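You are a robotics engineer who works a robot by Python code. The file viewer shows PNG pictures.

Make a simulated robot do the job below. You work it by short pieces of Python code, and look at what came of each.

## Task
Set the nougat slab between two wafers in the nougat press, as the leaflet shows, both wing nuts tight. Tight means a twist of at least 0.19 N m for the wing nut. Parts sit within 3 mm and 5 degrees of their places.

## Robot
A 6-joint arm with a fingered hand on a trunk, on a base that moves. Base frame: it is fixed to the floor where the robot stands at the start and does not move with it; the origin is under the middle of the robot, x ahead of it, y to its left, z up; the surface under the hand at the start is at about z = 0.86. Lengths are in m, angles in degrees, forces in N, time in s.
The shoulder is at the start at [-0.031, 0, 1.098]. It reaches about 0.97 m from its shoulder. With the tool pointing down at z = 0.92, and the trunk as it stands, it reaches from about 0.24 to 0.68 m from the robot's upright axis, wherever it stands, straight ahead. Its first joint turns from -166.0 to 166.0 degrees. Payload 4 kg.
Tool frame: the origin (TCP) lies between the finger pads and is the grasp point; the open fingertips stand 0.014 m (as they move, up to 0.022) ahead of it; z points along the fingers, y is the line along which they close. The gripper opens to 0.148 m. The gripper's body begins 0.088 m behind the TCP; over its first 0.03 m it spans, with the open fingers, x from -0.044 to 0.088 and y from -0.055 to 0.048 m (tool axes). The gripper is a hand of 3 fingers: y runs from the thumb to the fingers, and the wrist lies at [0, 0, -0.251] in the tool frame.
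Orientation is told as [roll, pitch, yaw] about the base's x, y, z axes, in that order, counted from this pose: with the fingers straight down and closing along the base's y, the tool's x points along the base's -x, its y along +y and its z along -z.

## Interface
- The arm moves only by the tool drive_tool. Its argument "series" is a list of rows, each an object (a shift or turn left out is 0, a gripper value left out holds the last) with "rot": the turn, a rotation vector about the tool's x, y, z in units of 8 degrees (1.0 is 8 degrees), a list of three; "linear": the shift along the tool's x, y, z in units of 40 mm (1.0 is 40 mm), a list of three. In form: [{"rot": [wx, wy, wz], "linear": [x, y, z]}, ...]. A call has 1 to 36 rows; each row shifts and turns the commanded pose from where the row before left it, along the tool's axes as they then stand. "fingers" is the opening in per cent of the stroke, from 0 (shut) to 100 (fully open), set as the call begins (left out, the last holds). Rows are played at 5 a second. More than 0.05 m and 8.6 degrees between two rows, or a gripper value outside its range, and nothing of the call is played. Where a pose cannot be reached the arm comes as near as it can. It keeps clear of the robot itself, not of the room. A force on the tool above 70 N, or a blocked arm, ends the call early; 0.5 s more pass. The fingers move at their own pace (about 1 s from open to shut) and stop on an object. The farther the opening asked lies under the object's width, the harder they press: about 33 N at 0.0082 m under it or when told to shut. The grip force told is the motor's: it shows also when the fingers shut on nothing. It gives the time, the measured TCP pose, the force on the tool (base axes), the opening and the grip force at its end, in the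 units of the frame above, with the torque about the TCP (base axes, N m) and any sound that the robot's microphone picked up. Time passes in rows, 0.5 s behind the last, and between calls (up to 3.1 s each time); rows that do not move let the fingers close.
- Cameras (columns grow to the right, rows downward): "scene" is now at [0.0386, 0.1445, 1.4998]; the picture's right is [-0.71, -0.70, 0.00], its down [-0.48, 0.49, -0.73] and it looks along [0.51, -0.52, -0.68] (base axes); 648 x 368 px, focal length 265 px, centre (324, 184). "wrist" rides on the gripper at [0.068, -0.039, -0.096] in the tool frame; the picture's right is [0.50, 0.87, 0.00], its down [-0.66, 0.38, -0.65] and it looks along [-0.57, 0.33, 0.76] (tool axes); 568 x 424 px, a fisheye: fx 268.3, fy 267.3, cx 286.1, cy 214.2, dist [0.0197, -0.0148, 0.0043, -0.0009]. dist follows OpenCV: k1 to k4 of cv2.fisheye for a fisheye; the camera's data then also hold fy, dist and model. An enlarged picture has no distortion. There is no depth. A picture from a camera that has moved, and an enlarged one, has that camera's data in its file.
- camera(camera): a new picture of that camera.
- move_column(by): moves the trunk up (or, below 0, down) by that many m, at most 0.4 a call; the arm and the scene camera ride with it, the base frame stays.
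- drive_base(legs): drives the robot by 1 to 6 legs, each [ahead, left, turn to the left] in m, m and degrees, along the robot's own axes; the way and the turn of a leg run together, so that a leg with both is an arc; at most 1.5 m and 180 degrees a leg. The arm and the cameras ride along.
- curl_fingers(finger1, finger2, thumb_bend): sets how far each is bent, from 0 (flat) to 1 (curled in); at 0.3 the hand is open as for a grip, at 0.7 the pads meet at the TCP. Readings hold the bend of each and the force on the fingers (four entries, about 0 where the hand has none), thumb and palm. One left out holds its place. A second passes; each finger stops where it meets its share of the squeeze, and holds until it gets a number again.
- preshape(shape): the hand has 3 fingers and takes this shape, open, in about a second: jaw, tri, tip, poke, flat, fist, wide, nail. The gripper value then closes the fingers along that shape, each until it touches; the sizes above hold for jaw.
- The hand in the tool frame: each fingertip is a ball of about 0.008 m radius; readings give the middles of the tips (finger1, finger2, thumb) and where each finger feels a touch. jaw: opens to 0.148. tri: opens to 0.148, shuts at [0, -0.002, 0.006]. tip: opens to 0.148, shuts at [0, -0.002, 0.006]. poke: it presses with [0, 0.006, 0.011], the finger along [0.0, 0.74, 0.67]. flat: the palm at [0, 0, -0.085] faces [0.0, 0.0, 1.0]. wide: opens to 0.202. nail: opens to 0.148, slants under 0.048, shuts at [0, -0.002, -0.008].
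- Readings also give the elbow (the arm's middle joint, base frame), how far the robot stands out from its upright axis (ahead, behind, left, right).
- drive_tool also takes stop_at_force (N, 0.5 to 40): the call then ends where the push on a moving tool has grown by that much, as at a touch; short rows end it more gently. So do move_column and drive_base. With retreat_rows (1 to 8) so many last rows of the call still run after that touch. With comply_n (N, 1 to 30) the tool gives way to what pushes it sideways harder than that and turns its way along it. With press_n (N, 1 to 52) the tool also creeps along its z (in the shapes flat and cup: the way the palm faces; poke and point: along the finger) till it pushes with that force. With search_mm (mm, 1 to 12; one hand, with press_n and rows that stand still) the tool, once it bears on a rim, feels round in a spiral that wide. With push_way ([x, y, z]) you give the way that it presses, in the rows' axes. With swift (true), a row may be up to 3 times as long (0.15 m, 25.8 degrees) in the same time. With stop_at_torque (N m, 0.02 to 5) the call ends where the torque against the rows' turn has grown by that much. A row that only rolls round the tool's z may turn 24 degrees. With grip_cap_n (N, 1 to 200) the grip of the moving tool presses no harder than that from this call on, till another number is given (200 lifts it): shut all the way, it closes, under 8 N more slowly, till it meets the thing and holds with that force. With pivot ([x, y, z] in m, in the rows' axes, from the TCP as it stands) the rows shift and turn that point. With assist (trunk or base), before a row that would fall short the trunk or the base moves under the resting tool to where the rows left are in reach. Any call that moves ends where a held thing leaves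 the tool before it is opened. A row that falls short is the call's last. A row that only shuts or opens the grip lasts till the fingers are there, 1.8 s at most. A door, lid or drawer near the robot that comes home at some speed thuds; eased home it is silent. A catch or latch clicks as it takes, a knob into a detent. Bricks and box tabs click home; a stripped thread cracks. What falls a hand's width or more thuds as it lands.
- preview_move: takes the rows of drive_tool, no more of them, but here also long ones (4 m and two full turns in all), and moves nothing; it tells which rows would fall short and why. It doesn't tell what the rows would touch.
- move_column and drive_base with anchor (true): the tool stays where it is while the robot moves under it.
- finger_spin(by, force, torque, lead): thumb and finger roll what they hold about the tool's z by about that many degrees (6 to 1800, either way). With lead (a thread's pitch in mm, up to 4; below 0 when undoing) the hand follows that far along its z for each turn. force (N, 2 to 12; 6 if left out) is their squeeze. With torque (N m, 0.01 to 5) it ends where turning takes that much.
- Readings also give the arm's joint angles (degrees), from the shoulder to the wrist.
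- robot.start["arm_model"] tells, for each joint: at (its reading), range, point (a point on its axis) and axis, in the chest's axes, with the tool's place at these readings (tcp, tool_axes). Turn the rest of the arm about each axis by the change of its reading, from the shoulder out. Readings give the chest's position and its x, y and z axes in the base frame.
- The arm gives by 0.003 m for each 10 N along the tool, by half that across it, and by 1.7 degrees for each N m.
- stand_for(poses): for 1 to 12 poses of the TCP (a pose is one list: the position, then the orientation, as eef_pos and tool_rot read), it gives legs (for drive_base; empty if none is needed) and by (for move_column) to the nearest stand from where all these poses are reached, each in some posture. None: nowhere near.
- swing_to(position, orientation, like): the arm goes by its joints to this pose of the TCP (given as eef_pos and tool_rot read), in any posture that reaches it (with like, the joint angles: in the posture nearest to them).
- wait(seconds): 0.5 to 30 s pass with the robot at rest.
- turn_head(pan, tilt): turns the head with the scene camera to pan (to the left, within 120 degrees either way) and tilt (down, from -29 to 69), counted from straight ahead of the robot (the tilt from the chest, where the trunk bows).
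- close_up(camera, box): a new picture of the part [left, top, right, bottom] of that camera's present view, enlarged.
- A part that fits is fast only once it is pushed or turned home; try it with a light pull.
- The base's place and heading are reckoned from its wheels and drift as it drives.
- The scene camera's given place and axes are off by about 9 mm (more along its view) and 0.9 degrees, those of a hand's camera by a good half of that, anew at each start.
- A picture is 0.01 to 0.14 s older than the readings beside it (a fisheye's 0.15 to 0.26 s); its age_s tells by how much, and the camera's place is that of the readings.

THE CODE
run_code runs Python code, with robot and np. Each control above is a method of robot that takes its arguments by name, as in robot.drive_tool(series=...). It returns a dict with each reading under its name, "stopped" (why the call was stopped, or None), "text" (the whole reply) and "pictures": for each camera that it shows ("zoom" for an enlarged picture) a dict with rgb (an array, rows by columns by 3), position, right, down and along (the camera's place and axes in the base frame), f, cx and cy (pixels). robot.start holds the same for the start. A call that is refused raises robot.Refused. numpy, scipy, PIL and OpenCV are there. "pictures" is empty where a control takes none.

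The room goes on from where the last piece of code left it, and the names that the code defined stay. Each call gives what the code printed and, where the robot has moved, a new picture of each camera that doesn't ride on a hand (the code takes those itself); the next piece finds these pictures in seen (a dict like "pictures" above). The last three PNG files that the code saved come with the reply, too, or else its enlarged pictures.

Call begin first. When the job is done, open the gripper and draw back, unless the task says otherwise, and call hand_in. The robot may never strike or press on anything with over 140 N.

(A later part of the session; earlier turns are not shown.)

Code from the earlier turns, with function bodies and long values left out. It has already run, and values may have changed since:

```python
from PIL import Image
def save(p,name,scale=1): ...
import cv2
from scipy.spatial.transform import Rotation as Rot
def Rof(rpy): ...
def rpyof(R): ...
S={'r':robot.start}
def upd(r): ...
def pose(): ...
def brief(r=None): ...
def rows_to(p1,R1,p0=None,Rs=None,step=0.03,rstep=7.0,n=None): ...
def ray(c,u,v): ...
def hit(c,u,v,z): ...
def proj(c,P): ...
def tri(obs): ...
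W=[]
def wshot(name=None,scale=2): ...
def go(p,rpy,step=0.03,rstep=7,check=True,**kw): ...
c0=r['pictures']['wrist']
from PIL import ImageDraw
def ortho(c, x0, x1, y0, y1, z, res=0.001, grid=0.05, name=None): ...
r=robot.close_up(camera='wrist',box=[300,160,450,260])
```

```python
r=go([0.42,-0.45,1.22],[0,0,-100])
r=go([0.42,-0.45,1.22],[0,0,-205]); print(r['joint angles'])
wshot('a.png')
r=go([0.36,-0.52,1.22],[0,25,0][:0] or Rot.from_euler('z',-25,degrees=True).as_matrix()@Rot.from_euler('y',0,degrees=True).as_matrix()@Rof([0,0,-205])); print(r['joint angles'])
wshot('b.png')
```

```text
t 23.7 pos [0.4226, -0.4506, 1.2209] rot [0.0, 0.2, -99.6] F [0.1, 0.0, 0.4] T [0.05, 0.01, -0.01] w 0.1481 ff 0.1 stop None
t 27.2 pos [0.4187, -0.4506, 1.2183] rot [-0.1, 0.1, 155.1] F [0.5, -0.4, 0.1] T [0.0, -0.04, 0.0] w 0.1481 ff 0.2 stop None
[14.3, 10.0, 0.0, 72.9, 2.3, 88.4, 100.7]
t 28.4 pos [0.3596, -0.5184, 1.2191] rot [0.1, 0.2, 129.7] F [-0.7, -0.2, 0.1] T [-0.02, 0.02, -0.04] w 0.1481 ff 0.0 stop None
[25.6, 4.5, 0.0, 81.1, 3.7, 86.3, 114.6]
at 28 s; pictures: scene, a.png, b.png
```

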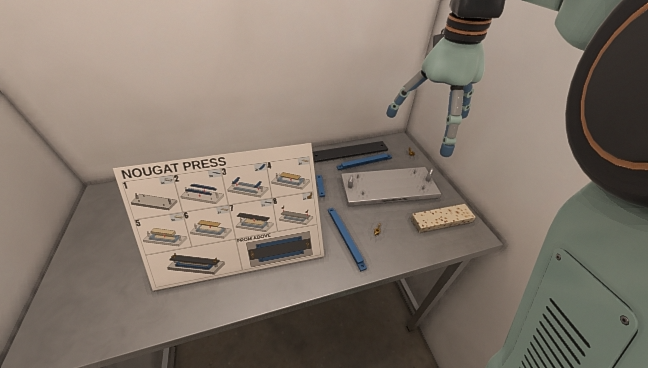

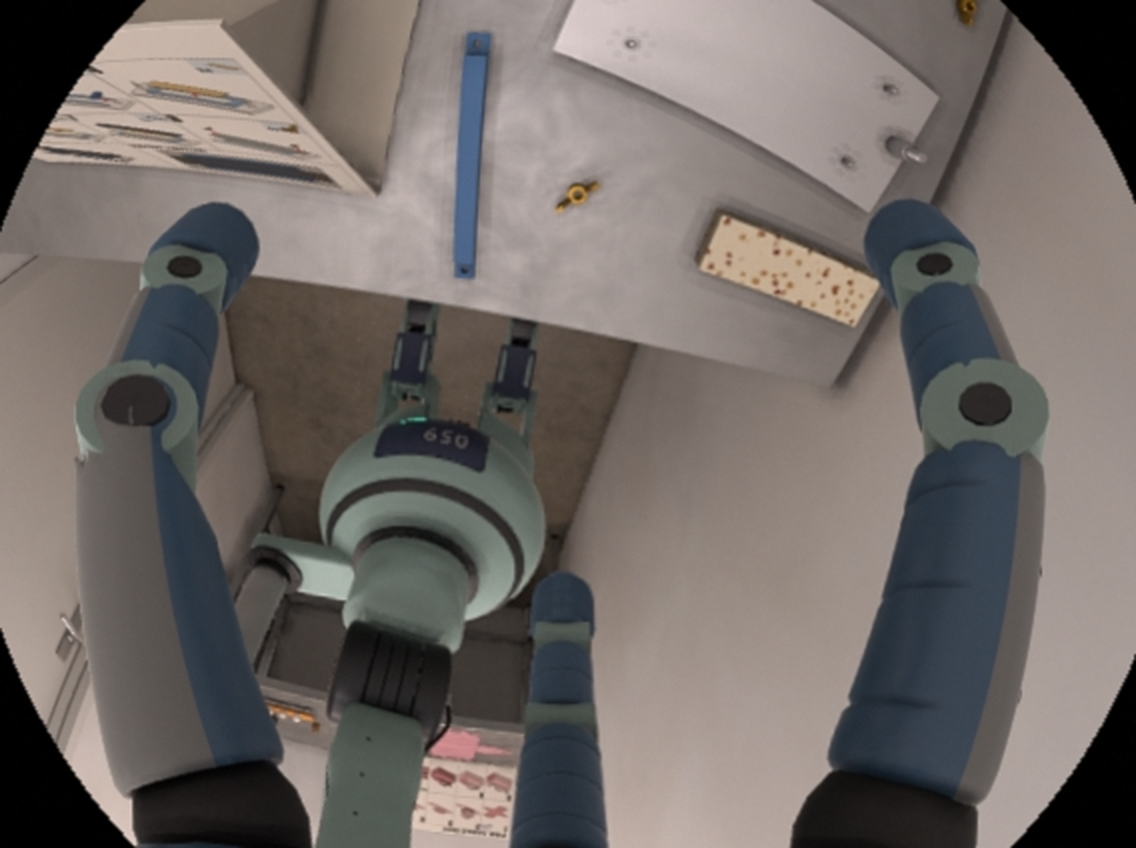

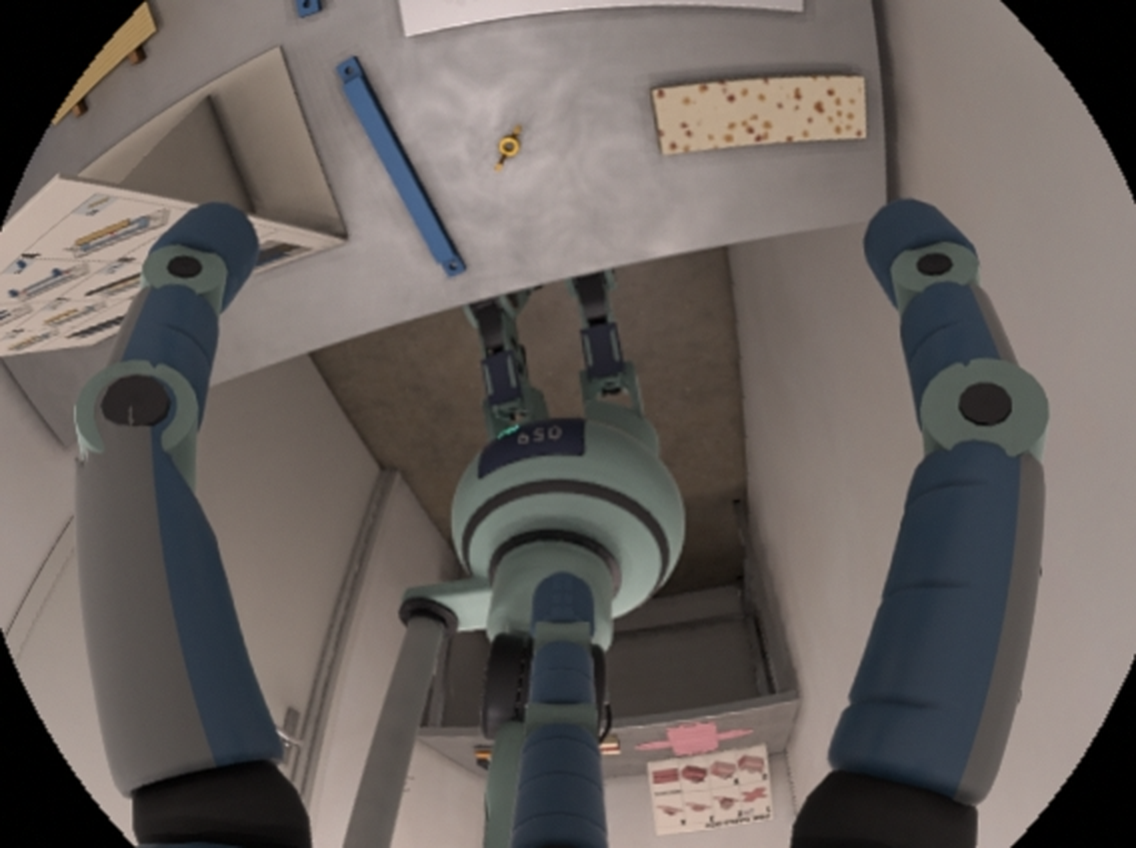

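```python
a,b=W[2],W[3]
for pa,pb in [((375,452),(478,477)),((487,473),(584,455)),((446,437),(540,434)),((412,421),(507,432)),((413,352),(502,375)),((464,271),(455,266))]:
    print(tri([(a,pa[0]/2,pa[1]/2),(b,pb[0]/2,pb[1]/2)]))
# sphere estimate from silhouettes
for c,l,rr in [(a,(320,510),(545,525)),(b,(452,525),(685,515))]:
    o,d1=ray(c,l[0]/2,l[1]/2);_,d2=ray(c,rr[0]/2,rr[1]/2); d=(d1+d2)/np.linalg.norm(d1+d2); print(o,d,np.degrees(np.arccos(d1@d2))/2)
    for L in [0.75,0.8,0.85]: print('  ',o+d*L, L*np.sin(np.arccos(d1@d2)/2))
for ps in [[[0.765,-0.13,0.88,0,0,-95],[0.765,-0.13,1.0,0,0,-95]],[[0.675,0.068,0.87,0,0,-70]],[[0.75,-0.55,0.87,0,0,-95],[0.66,-0.77,0.87,0,0,-95],[0.355,-0.685,0.87,0,0,-95],[0.39,-0.378,0.87,0,0,-180]]]:
    print(robot.stand_for(poses=ps)['text'])
print(S['r']['text'])
```

```text
(array([-0.15990599, -0.14605345,  0.64414979]), [array([ 0.3, -0.5]), array([-0.1,  0.6])])
(array([-0.11828467, -0.36188312,  0.71096442]), [array([ 1. , -1.5]), array([-0.5,  1.8])])
(array([-0.12831573, -0.27869907,  0.61911755]), [array([ 1.2, -1.7]), array([-0.6,  2. ])])
(array([-0.14879966, -0.20025318,  0.55943635]), [array([ 1. , -1.4]), array([-0.4,  1.7])])
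(array([-0.27567332, -0.08612398,  0.13742358]), [array([ 0.3, -0.4]), array([-0.1,  0.4])])
(array([ 0.2631518 , -0.3502345 ,  0.78933687]), [array([ 1.2, -1.6]), array([-0.5,  1.9])])
[ 0.4979 -0.4432  1.3154] [-0.76573957  0.19046985 -0.61429972] 11.921495228668528
   [-0.07640468 -0.30034762  0.85467521] 0.15492845307546022
   [-0.11469166 -0.29082412  0.82396022] 0.16525701661382422
   [-0.15297863 -0.28130063  0.79324524] 0.17558558015218823
[ 0.4339 -0.5454  1.3147] [-0.72375569  0.272031   -0.63417414] 12.372507555747143
   [-0.10891677 -0.34137675  0.8390694 ] 0.160699996664537
   [-0.14510455 -0.3277752   0.80736069] 0.17141332977550616
   [-0.18129234 -0.31417365  0.77565198] 0.18212666288647528
legs: [[0.3, 0.15, 0.0]]
by: -0.1
legs: [[0.3, 0.075, 0.0]]
by: -0.1
legs: [[0.15, -0.15, 0.0]]
by: 0.0
time_s: 28.4
eef_pos: [0.3596, -0.5184, 1.2191]
tool_rot: [0.1, 0.2, 129.7]
ft_force: [-0.7, -0.2, 0.1]
torque: [-0.02, 0.02, -0.04]
width: 0.1481
finger_force: 0.0
shape: jaw
bend: [0.3, 0.3, 0.3]
finger forces: [0.1, 0.1, 0.1, 0.0, 0.0, 0.1]
fingertips: [[0.0711, 0.0405, 0.0062], [-0.0704, 0.0414, 0.0057], [-0.0001, -0.0813, 0.0063]]
joint angles: [25.6, 4.5, 0.0, 81.1, 3.7, 86.3, 114.6]
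elbow: [0.0494, -0.3702, 1.4555]
joints allow a turn about the tool's z of: [50.0, -280.0]
trunk travel left (down, up): [-0.25, 0.067]
robot x, y, heading: [-0.0378, -0.3385, 0.0]
stands out: [0.504, 0.293, 0.356, 0.268]
chest position: [-0.1004, -0.3393, 1.1025]
chest axes: [[0.9881, -0.0031, -0.1541], [0.0032, 1.0, 0.0001], [0.1541, -0.0006, 0.9881]]
head pan, tilt: [-19.9, 44.9]
at 28 s; pictures: scene
```

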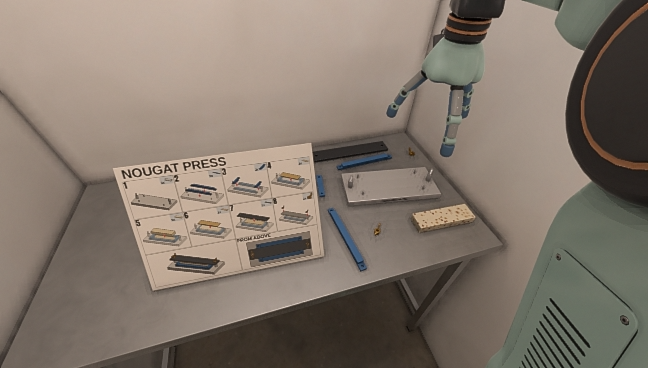

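```python
r=go([0.38,-0.50,1.22],[0,0,-160]);r=go([0.38,-0.50,1.22],[0,0,-100])
upd(robot.turn_head(pan=-50,tilt=69))
c=robot.camera(camera='scene')['pictures']['scene']; save(c,'a.png',2); cs=c
print({k:v for k,v in c.items() if k!='rgb'})
ortho(c,-0.35,0.45,-0.8,0.1,0.84,name='b.png')
```

```text
t 31.0 pos [0.3804, -0.4999, 1.2213] rot [-0.1, -0.2, -159.8] F [0.2, 0.9, -0.4] T [0.02, -0.01, -0.01] w 0.1481 ff 0.1 stop None
t 33.3 pos [0.3819, -0.5004, 1.2223] rot [-0.1, 0.2, -100.4] F [-0.6, 0.4, 0.1] T [-0.02, 0.02, -0.01] w 0.1481 ff 0.1 stop None
{'position': array([-0.0272, -0.1761,  1.4649]), 'right': array([-0.7686, -0.6397,  0.    ]), 'down': array([-0.5965,  0.7167, -0.3613]), 'along': array([ 0.2311, -0.2777, -0.9325]), 'f': 264.6, 'cx': 324.0, 'cy': 184.0, 'age_s': 0.025}
at 35 s; pictures: scene, a.png, b.png
```

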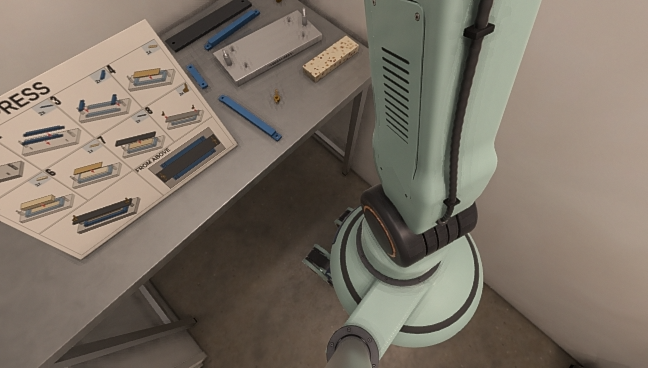

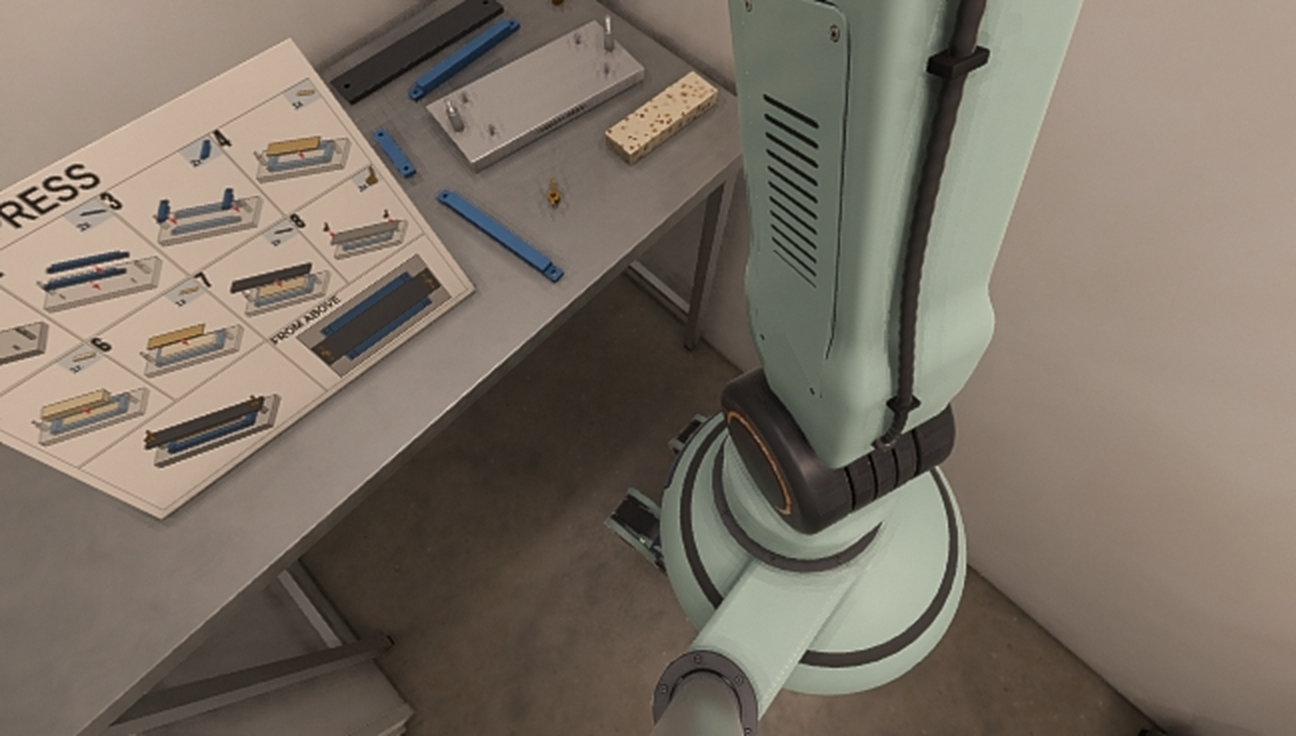

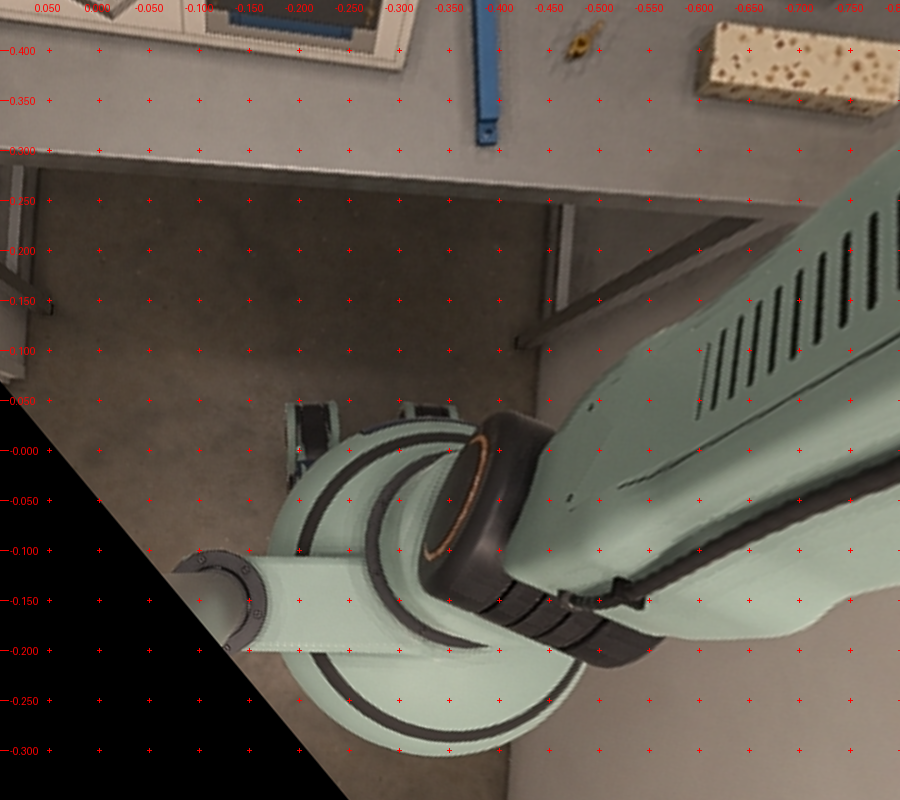

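```python
r=upd(robot.drive_base(legs=[[0.0,-0.12,0],[0.145,0.0,0]]));brief();print(r['robot x, y, heading'],r['stands out'],r['chest position'])
c=robot.camera(camera='scene')['pictures']['scene']; cs=c
ortho(c,-0.25,0.85,-0.9,0.1,0.86,name='b.png')
wshot('a.png')
```

```text
t 37.6 pos [0.5176, -0.6154, 1.2217] rot [-0.1, 0.2, -100.5] F [0.5, 1.3, 1.3] T [0.02, 0.01, 0.0] w 0.1481 ff 0.1 stop None
[0.0961, -0.4536, -0.3] [0.487, 0.292, 0.331, 0.26] [0.0364, -0.4551, 1.1032]
at 38 s; pictures: scene, b.png, a.png
```

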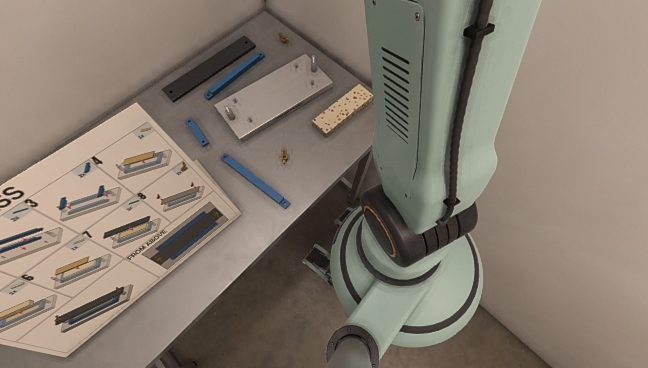

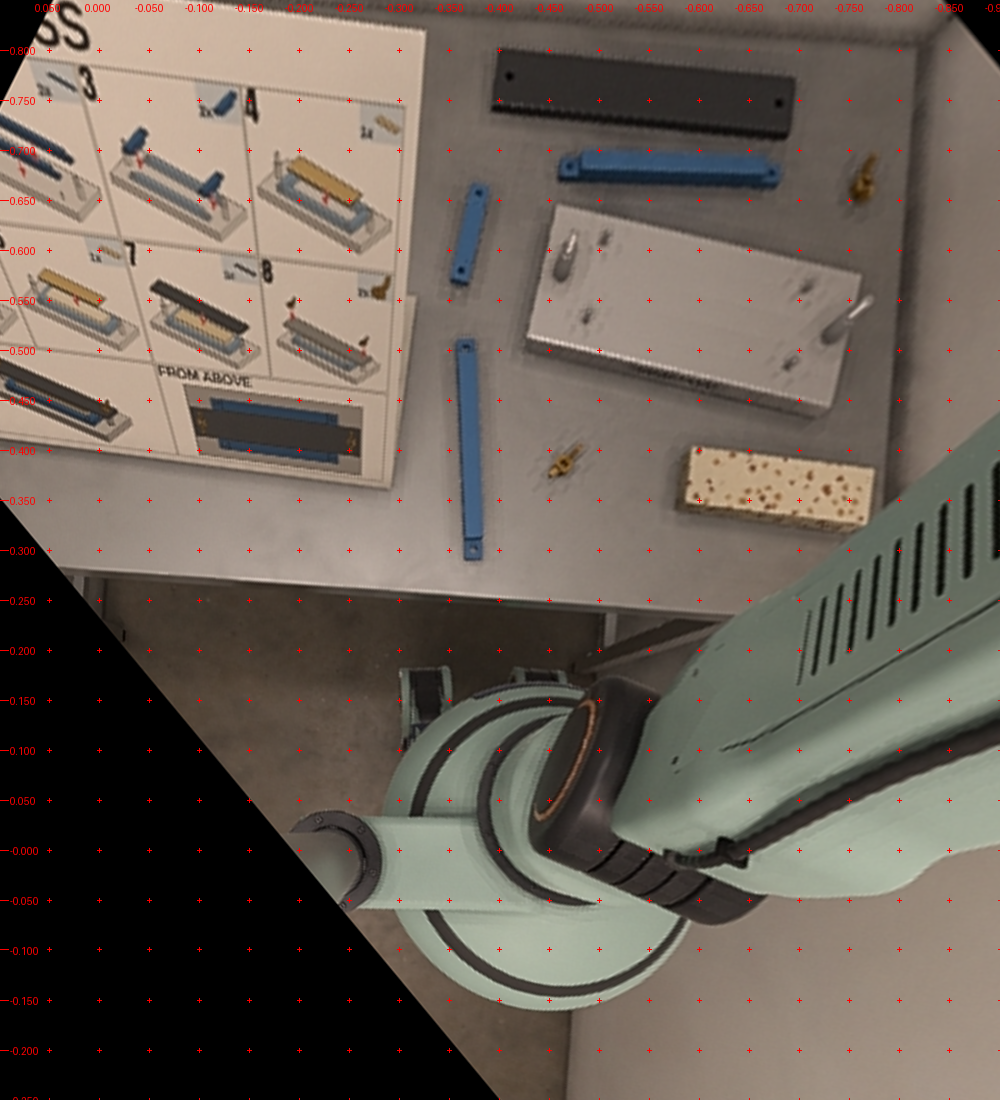

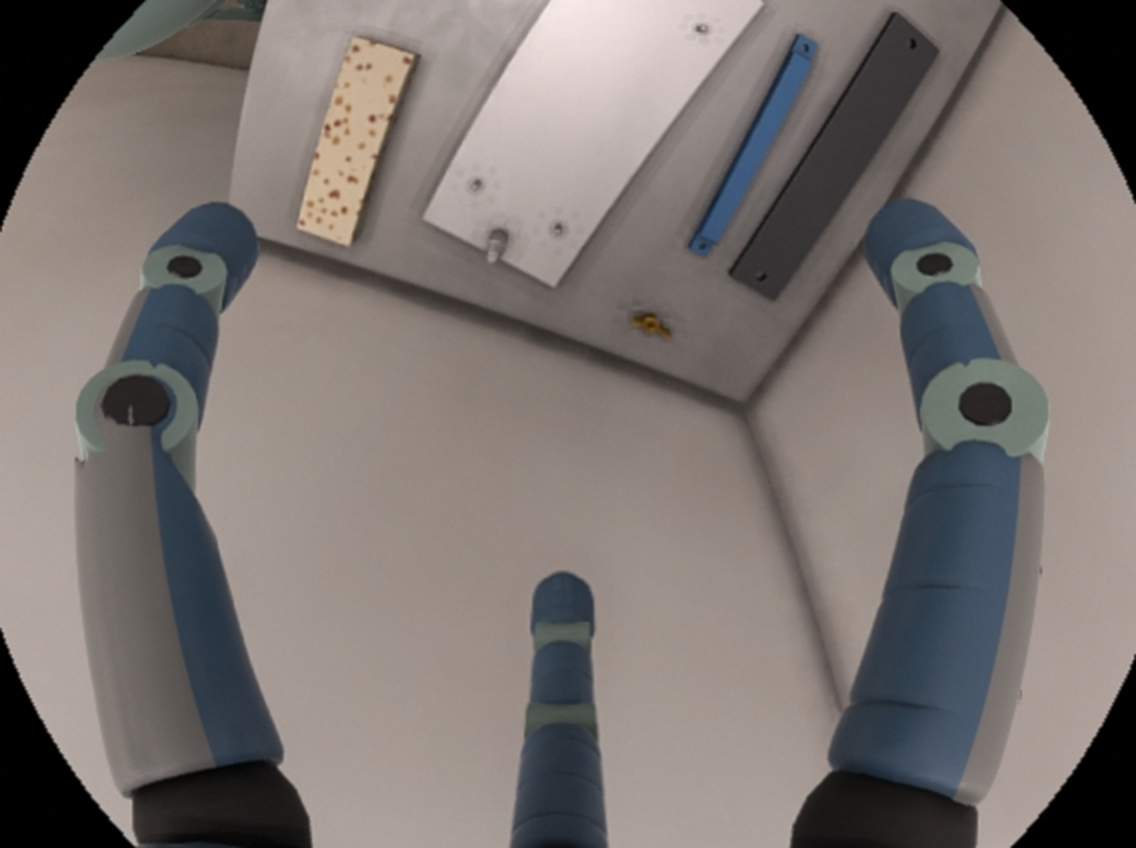

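```python
upd(robot.turn_head(pan=-25,tilt=55))
def curcam():
    return robot.camera(camera='wrist')['pictures']['wrist']
def zoomat(c,P,half=48,cam='wrist'):
    u,v=proj(c,P)[0]
    H,Wd=c['rgb'].shape[:2]
    if not(8<u<Wd-8 and 8<v<H-8): return None
    hw=half; hh=half if cam=='wrist' else half*368/648
    u=min(max(u,hw),Wd-hw); v=min(max(v,hh),H-hh)
    z=robot.close_up(camera=cam,box=[int(round(u-hw)),int(round(v-hh)),int(round(u+hw)),int(round(v+hh))])['pictures']['zoom']
    z['tcp']=pose(); return z
FE={'slab':[0.36,-0.68,0.88],'pNL':[0.495,-0.43,0.875],'pFL':[0.625,-0.455,0.875],'pNR':[0.43,-0.73,0.875],'pFR':[0.56,-0.76,0.875],
    'Afar':[0.495,-0.368,0.868],'Anear':[0.292,-0.378,0.868],'BL':[0.672,-0.47,0.868],'BR':[0.668,-0.675,0.868],'nut1':[0.38,-0.468,0.87]}
V=[]
def calview(p,rpy):
    r=go(p,rpy); r=upd(robot.wait(seconds=0.5))
    c=wshot(); zs={}
    for k,P in FE.items():
        try:
            z=zoomat(c,P,half=75 if k=='slab' else 48)
        except robot.Refused as e:
            print(k,e); z=None
        if z is not None: zs[k]=z
    V.append({'c':c,'z':zs,'r':r}); print(list(zs),r['joint angles'])
calview([0.45,-0.52,1.08],[0,0,-102])
save(V[0]['c'],'a.png',2)
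ims=[cv2.resize(z['rgb'],(400,400),interpolation=cv2.INTER_AREA) for z in V[0]['z'].values()]
def mosaic(ims,n,name):
    ims=[np.asarray(i) for i in ims]
    h=max(i.shape[0] for i in ims);w=max(i.shape[1] for i in ims)
    M=np.zeros((h*int(np.ceil(len(ims)/n)),w*n,3),'uint8')
    for k,i in enumerate(ims): M[(k//n)*h:(k//n)*h+i.shape[0],(k%n)*w:(k%n)*w+i.shape[1]]=i
    Image.fromarray(M).save(name)
mosaic(ims,3,'b.png')
```

```text
t 40.7 pos [0.4498, -0.5198, 1.0785] rot [0.1, -0.1, -101.9] F [0.5, -0.5, -0.2] T [0.03, -0.02, 0.0] w 0.1481 ff 0.1 stop None
['slab', 'pNL', 'pFL', 'pNR', 'pFR', 'BL', 'BR', 'nut1'] [10.4, -3.7, 0.0, 114.8, 1.8, 60.2, 0.6]
at 41 s; pictures: scene, a.png, b.png
```

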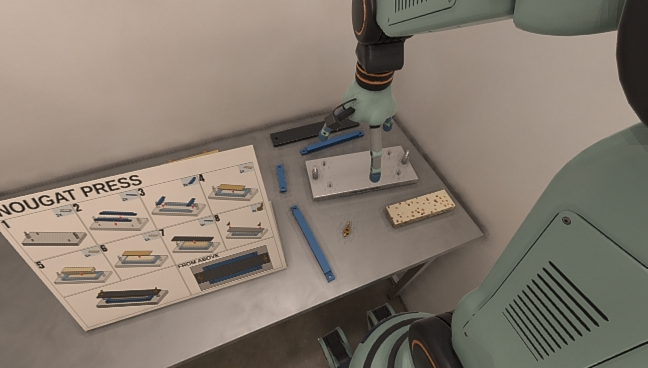

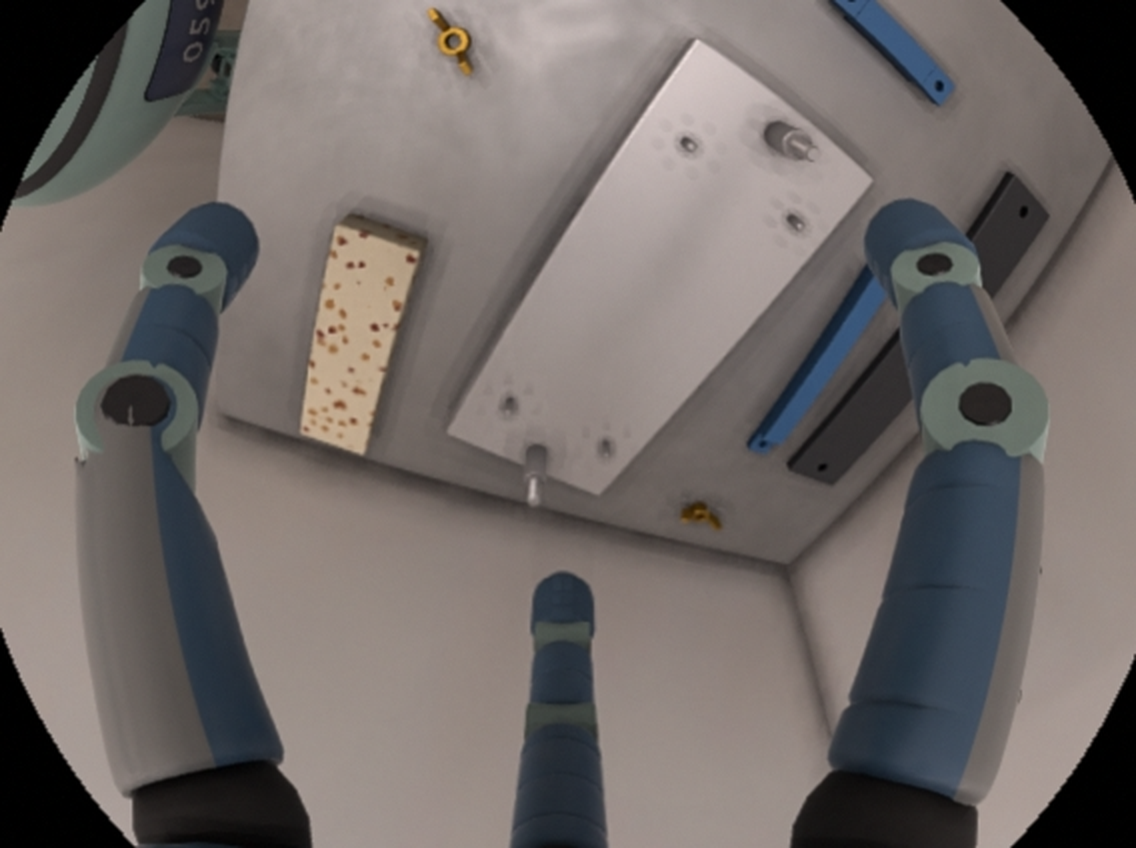

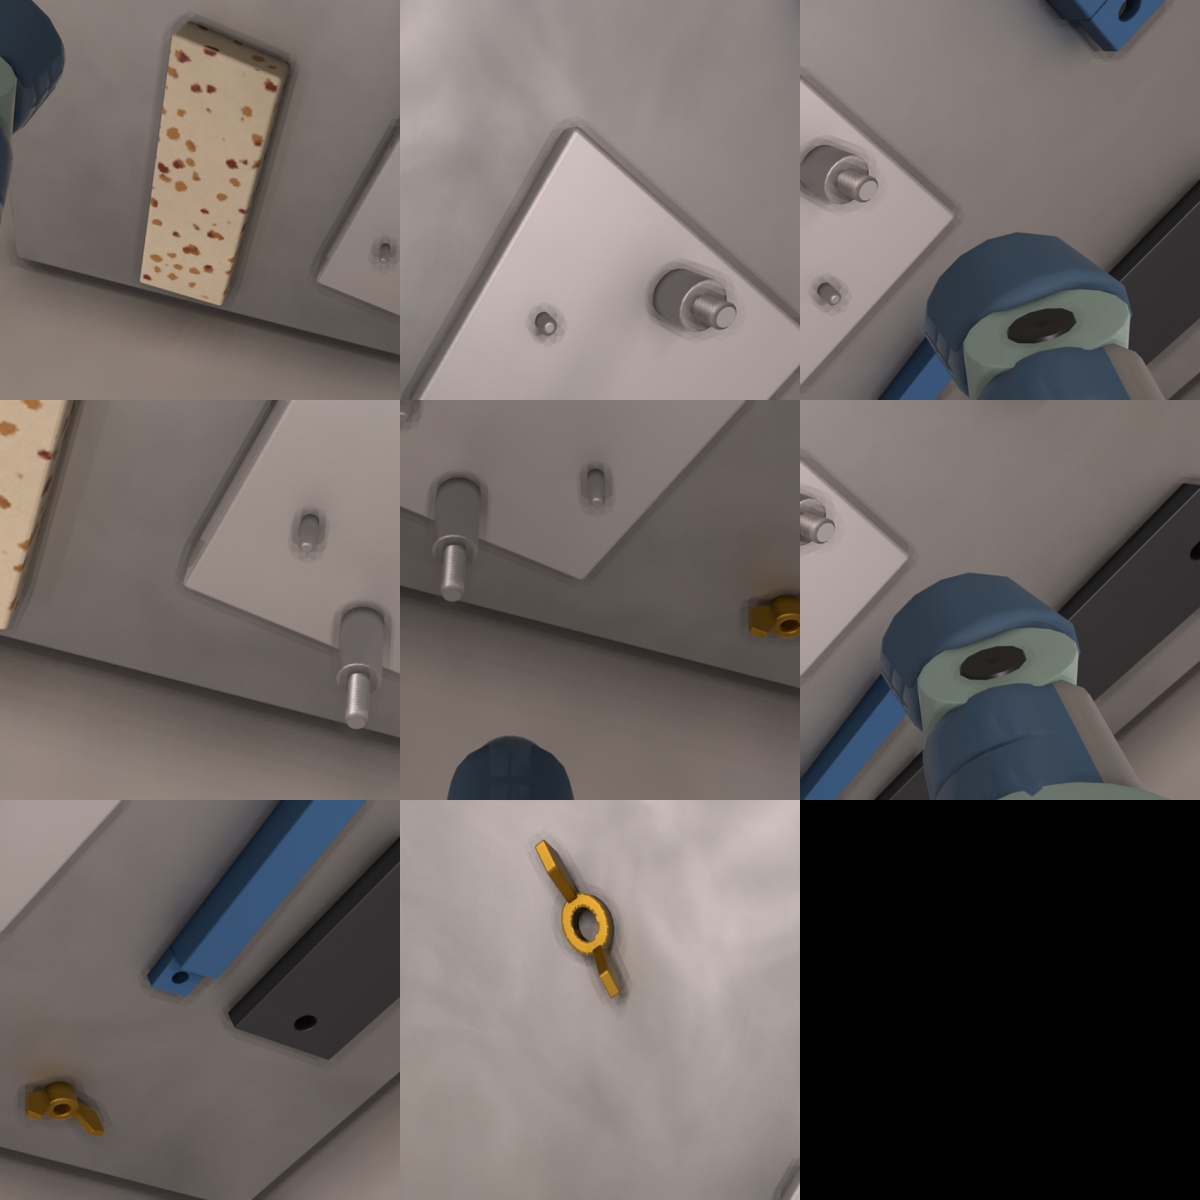

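```python
FE.update({'PL':[0.765,-0.41,0.868],'PR':[0.74,-0.68,0.868],'S1':[0.605,-0.372,0.87]})
calview([0.52,-0.55,1.08],[0,0,-150])
calview([0.58,-0.58,1.08],[0,0,-200])
calview([0.52,-0.65,1.08],[0,0,-250])
go([0.46,-0.62,1.08],[0,0,-130])
calview([0.38,-0.58,1.03],[0,0,-50])
calview([0.40,-0.65,1.08],[0,0,0])
calview([0.45,-0.64,1.08],[0,0,40])
go([0.46,-0.58,1.08],[0,0,-60])
calview([0.58,-0.50,1.04],[0,0,-100])
mosaic([v['c']['rgb'] for v in V],3,'a.png')
```

```text
t 43.0 pos [0.5211, -0.5496, 1.0819] rot [-0.3, -0.1, -150.3] F [0.2, -0.8, 0.5] T [0.02, -0.03, -0.01] w 0.1481 ff 0.1 stop None
['slab', 'pNL', 'pNR', 'pFR', 'Anear', 'BR', 'nut1', 'PR'] [12.8, 7.1, 0.0, 100.1, 2.3, 64.4, 46.2]
t 45.5 pos [0.5791, -0.5795, 1.0787] rot [0.2, 0.0, 160.0] F [-0.2, 0.7, -0.5] T [-0.02, -0.01, 0.03] w 0.1481 ff 0.0 stop None
['slab', 'pNL', 'pFL', 'pNR', 'pFR', 'Afar', 'Anear', 'BR', 'nut1', 'S1'] [14.5, 16.4, 0.0, 86.5, 2.1, 68.6, 94.4]
t 48.0 pos [0.5203, -0.6512, 1.0811] rot [-0.2, 0.2, 109.9] F [0.0, 0.2, 0.0] T [0.01, 0.02, 0.0] w 0.1481 ff 0.0 stop None
['slab', 'pNL', 'pFL', 'pNR', 'Afar', 'Anear', 'BL', 'nut1', 'PL', 'S1'] [25.3, 11.7, 0.0, 94.2, 4.2, 65.9, 133.1]
t 52.4 pos [0.46, -0.6177, 1.0782] rot [0.1, -0.2, -129.9] F [-0.2, -0.3, 1.2] T [0.0, -0.02, 0.02] w 0.1481 ff 0.0 stop None
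t 55.1 pos [0.3801, -0.5805, 1.0307] rot [0.0, -0.1, -49.9] F [-0.3, 0.4, -0.2] T [-0.02, 0.01, -0.01] w 0.1481 ff 0.2 stop None
['slab', 'pNL', 'pFL', 'pNR', 'pFR', 'Afar', 'BL', 'BR', 'nut1', 'PL', 'PR', 'S1'] [23.8, -6.7, 0.0, 127.9, 4.5, 50.7, -66.6]
t 57.7 pos [0.4002, -0.6514, 1.08] rot [0.3, 0.3, 0.0] F [-0.5, -0.4, 0.1] T [0.0, 0.01, -0.02] w 0.1481 ff 0.0 stop None
['slab', 'pNL', 'pFL', 'pNR', 'pFR', 'Afar', 'Anear', 'BL', 'BR', 'nut1', 'PL', 'PR', 'S1'] [33.5, -2.7, 0.0, 114.9, 5.7, 60.9, -126.1]
t 59.8 pos [0.4484, -0.6391, 1.0781] rot [-0.3, 0.0, 40.1] F [0.2, -0.3, -0.1] T [-0.01, 0.01, 0.0] w 0.1481 ff 0.1 stop None
['slab', 'pNL', 'pFL', 'pNR', 'pFR', 'Afar', 'Anear', 'BL', 'BR', 'nut1', 'PL', 'PR', 'S1'] [28.0, 2.0, 0.0, 108.4, 4.5, 61.6, -160.1]
t 63.8 pos [0.4618, -0.5805, 1.0803] rot [0.1, 0.4, -59.7] F [-0.7, -0.3, -0.3] T [0.02, 0.02, 0.02] w 0.1481 ff 0.1 stop None
t 65.6 pos [0.5796, -0.5005, 1.0394] rot [0.1, -0.2, -100.3] F [-0.2, 0.6, 0.5] T [-0.02, 0.01, -0.01] w 0.1481 ff 0.0 stop None
['slab', 'pFL', 'pNR', 'pFR', 'BL', 'BR', 'nut1', 'PL', 'PR'] [5.2, 16.4, 0.0, 93.3, 0.6, 61.3, 4.5]
at 66 s; pictures: scene, a.png
```

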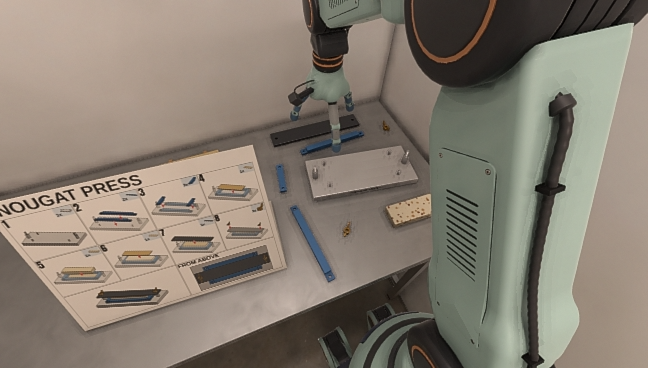

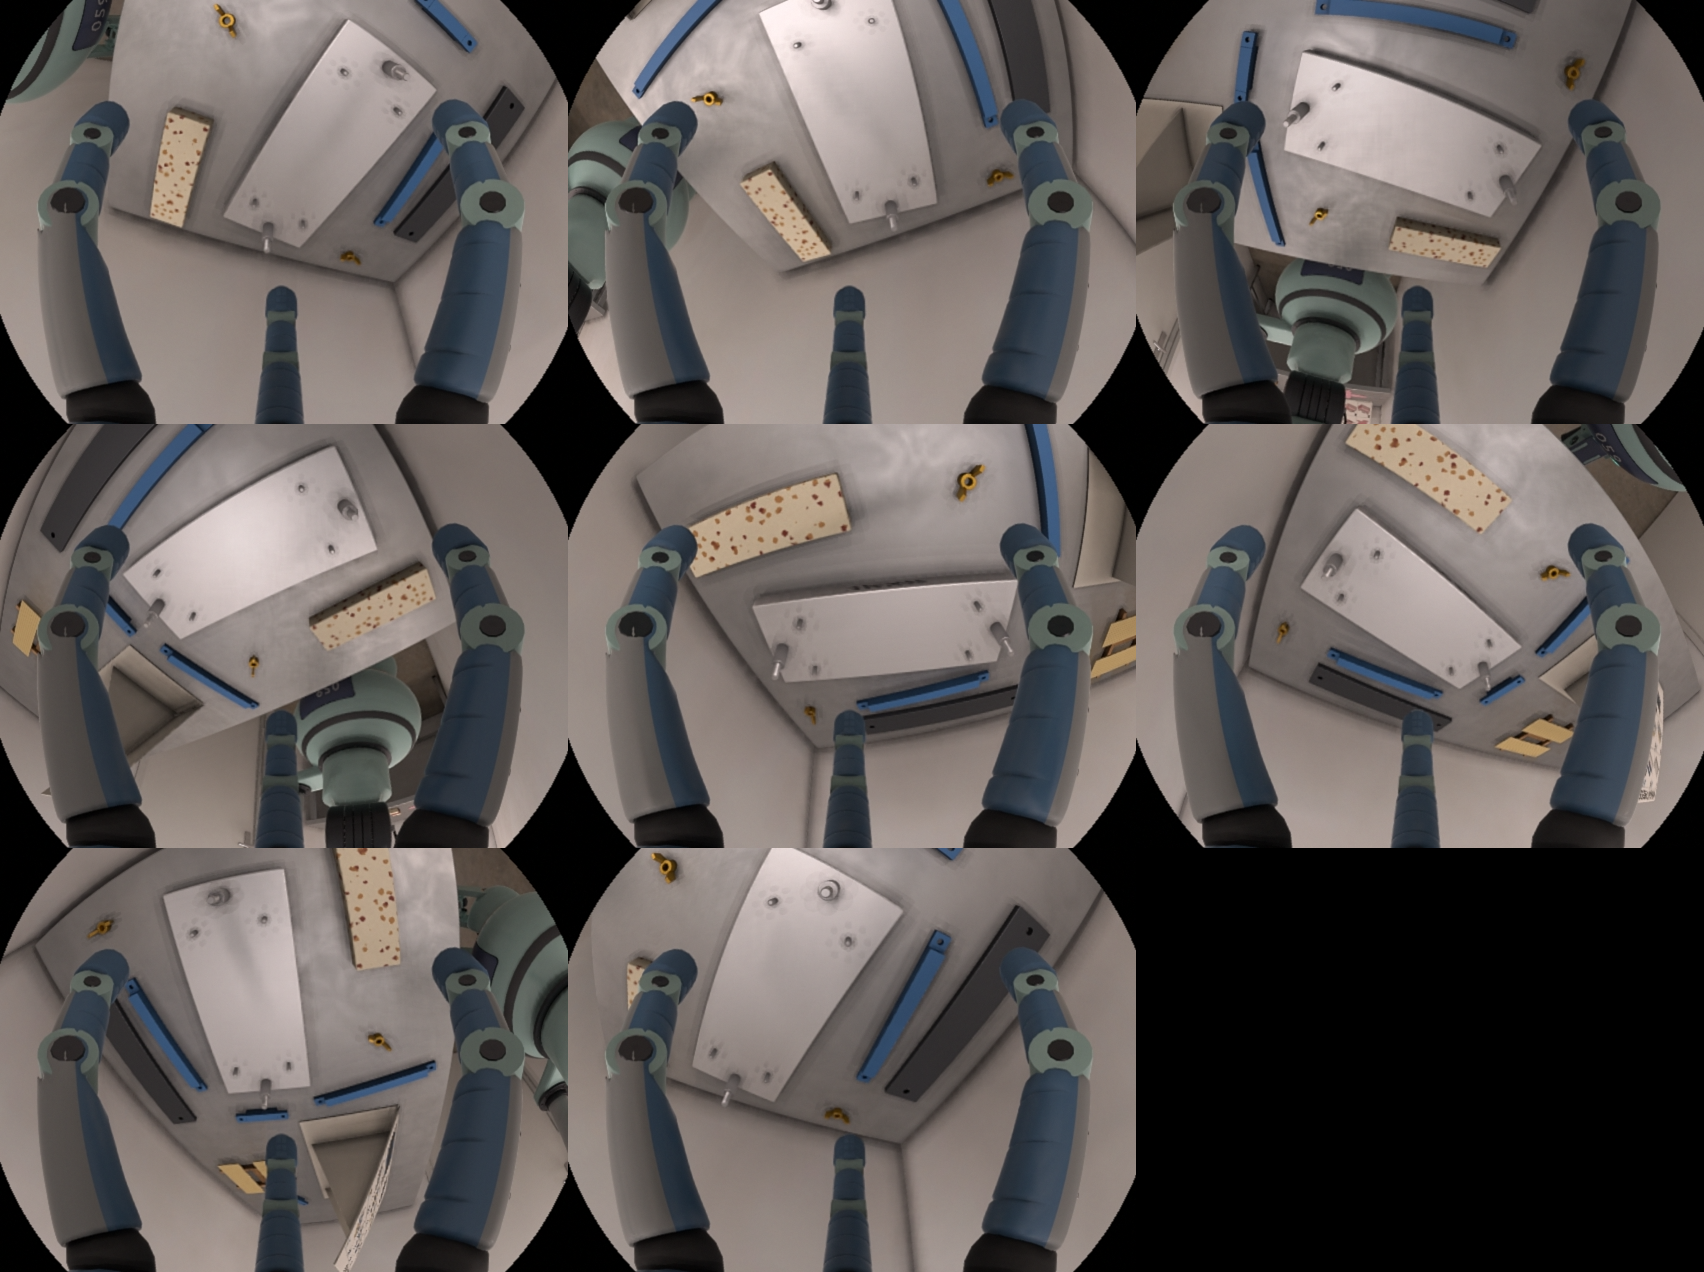

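```python
def patch(c,P,half=0.02,res=0.0002,grid=None):
    return np.asarray(ortho(c,P[0]-half,P[0]+half-1e-9,P[1]-half,P[1]+half-1e-9,P[2],res=res,grid=grid))
keys=['pNL','pFL','pNR','pFR','Afar','Anear','BL','BR']
ims=[]
for v in V:
    for k in keys:
        ims.append(patch(v['z'][k],FE[k]) if k in v['z'] else np.zeros((200,200,3),'uint8'))
mosaic(ims,8,'a.png')
ims=[np.asarray(ortho(v['z']['slab'],0.31,0.41,-0.79,-0.57,0.88,res=0.0004,grid=None)) for v in V]
mosaic(ims,2,'b.png')
```

```text
at 66 s; pictures: a.png, b.png
```

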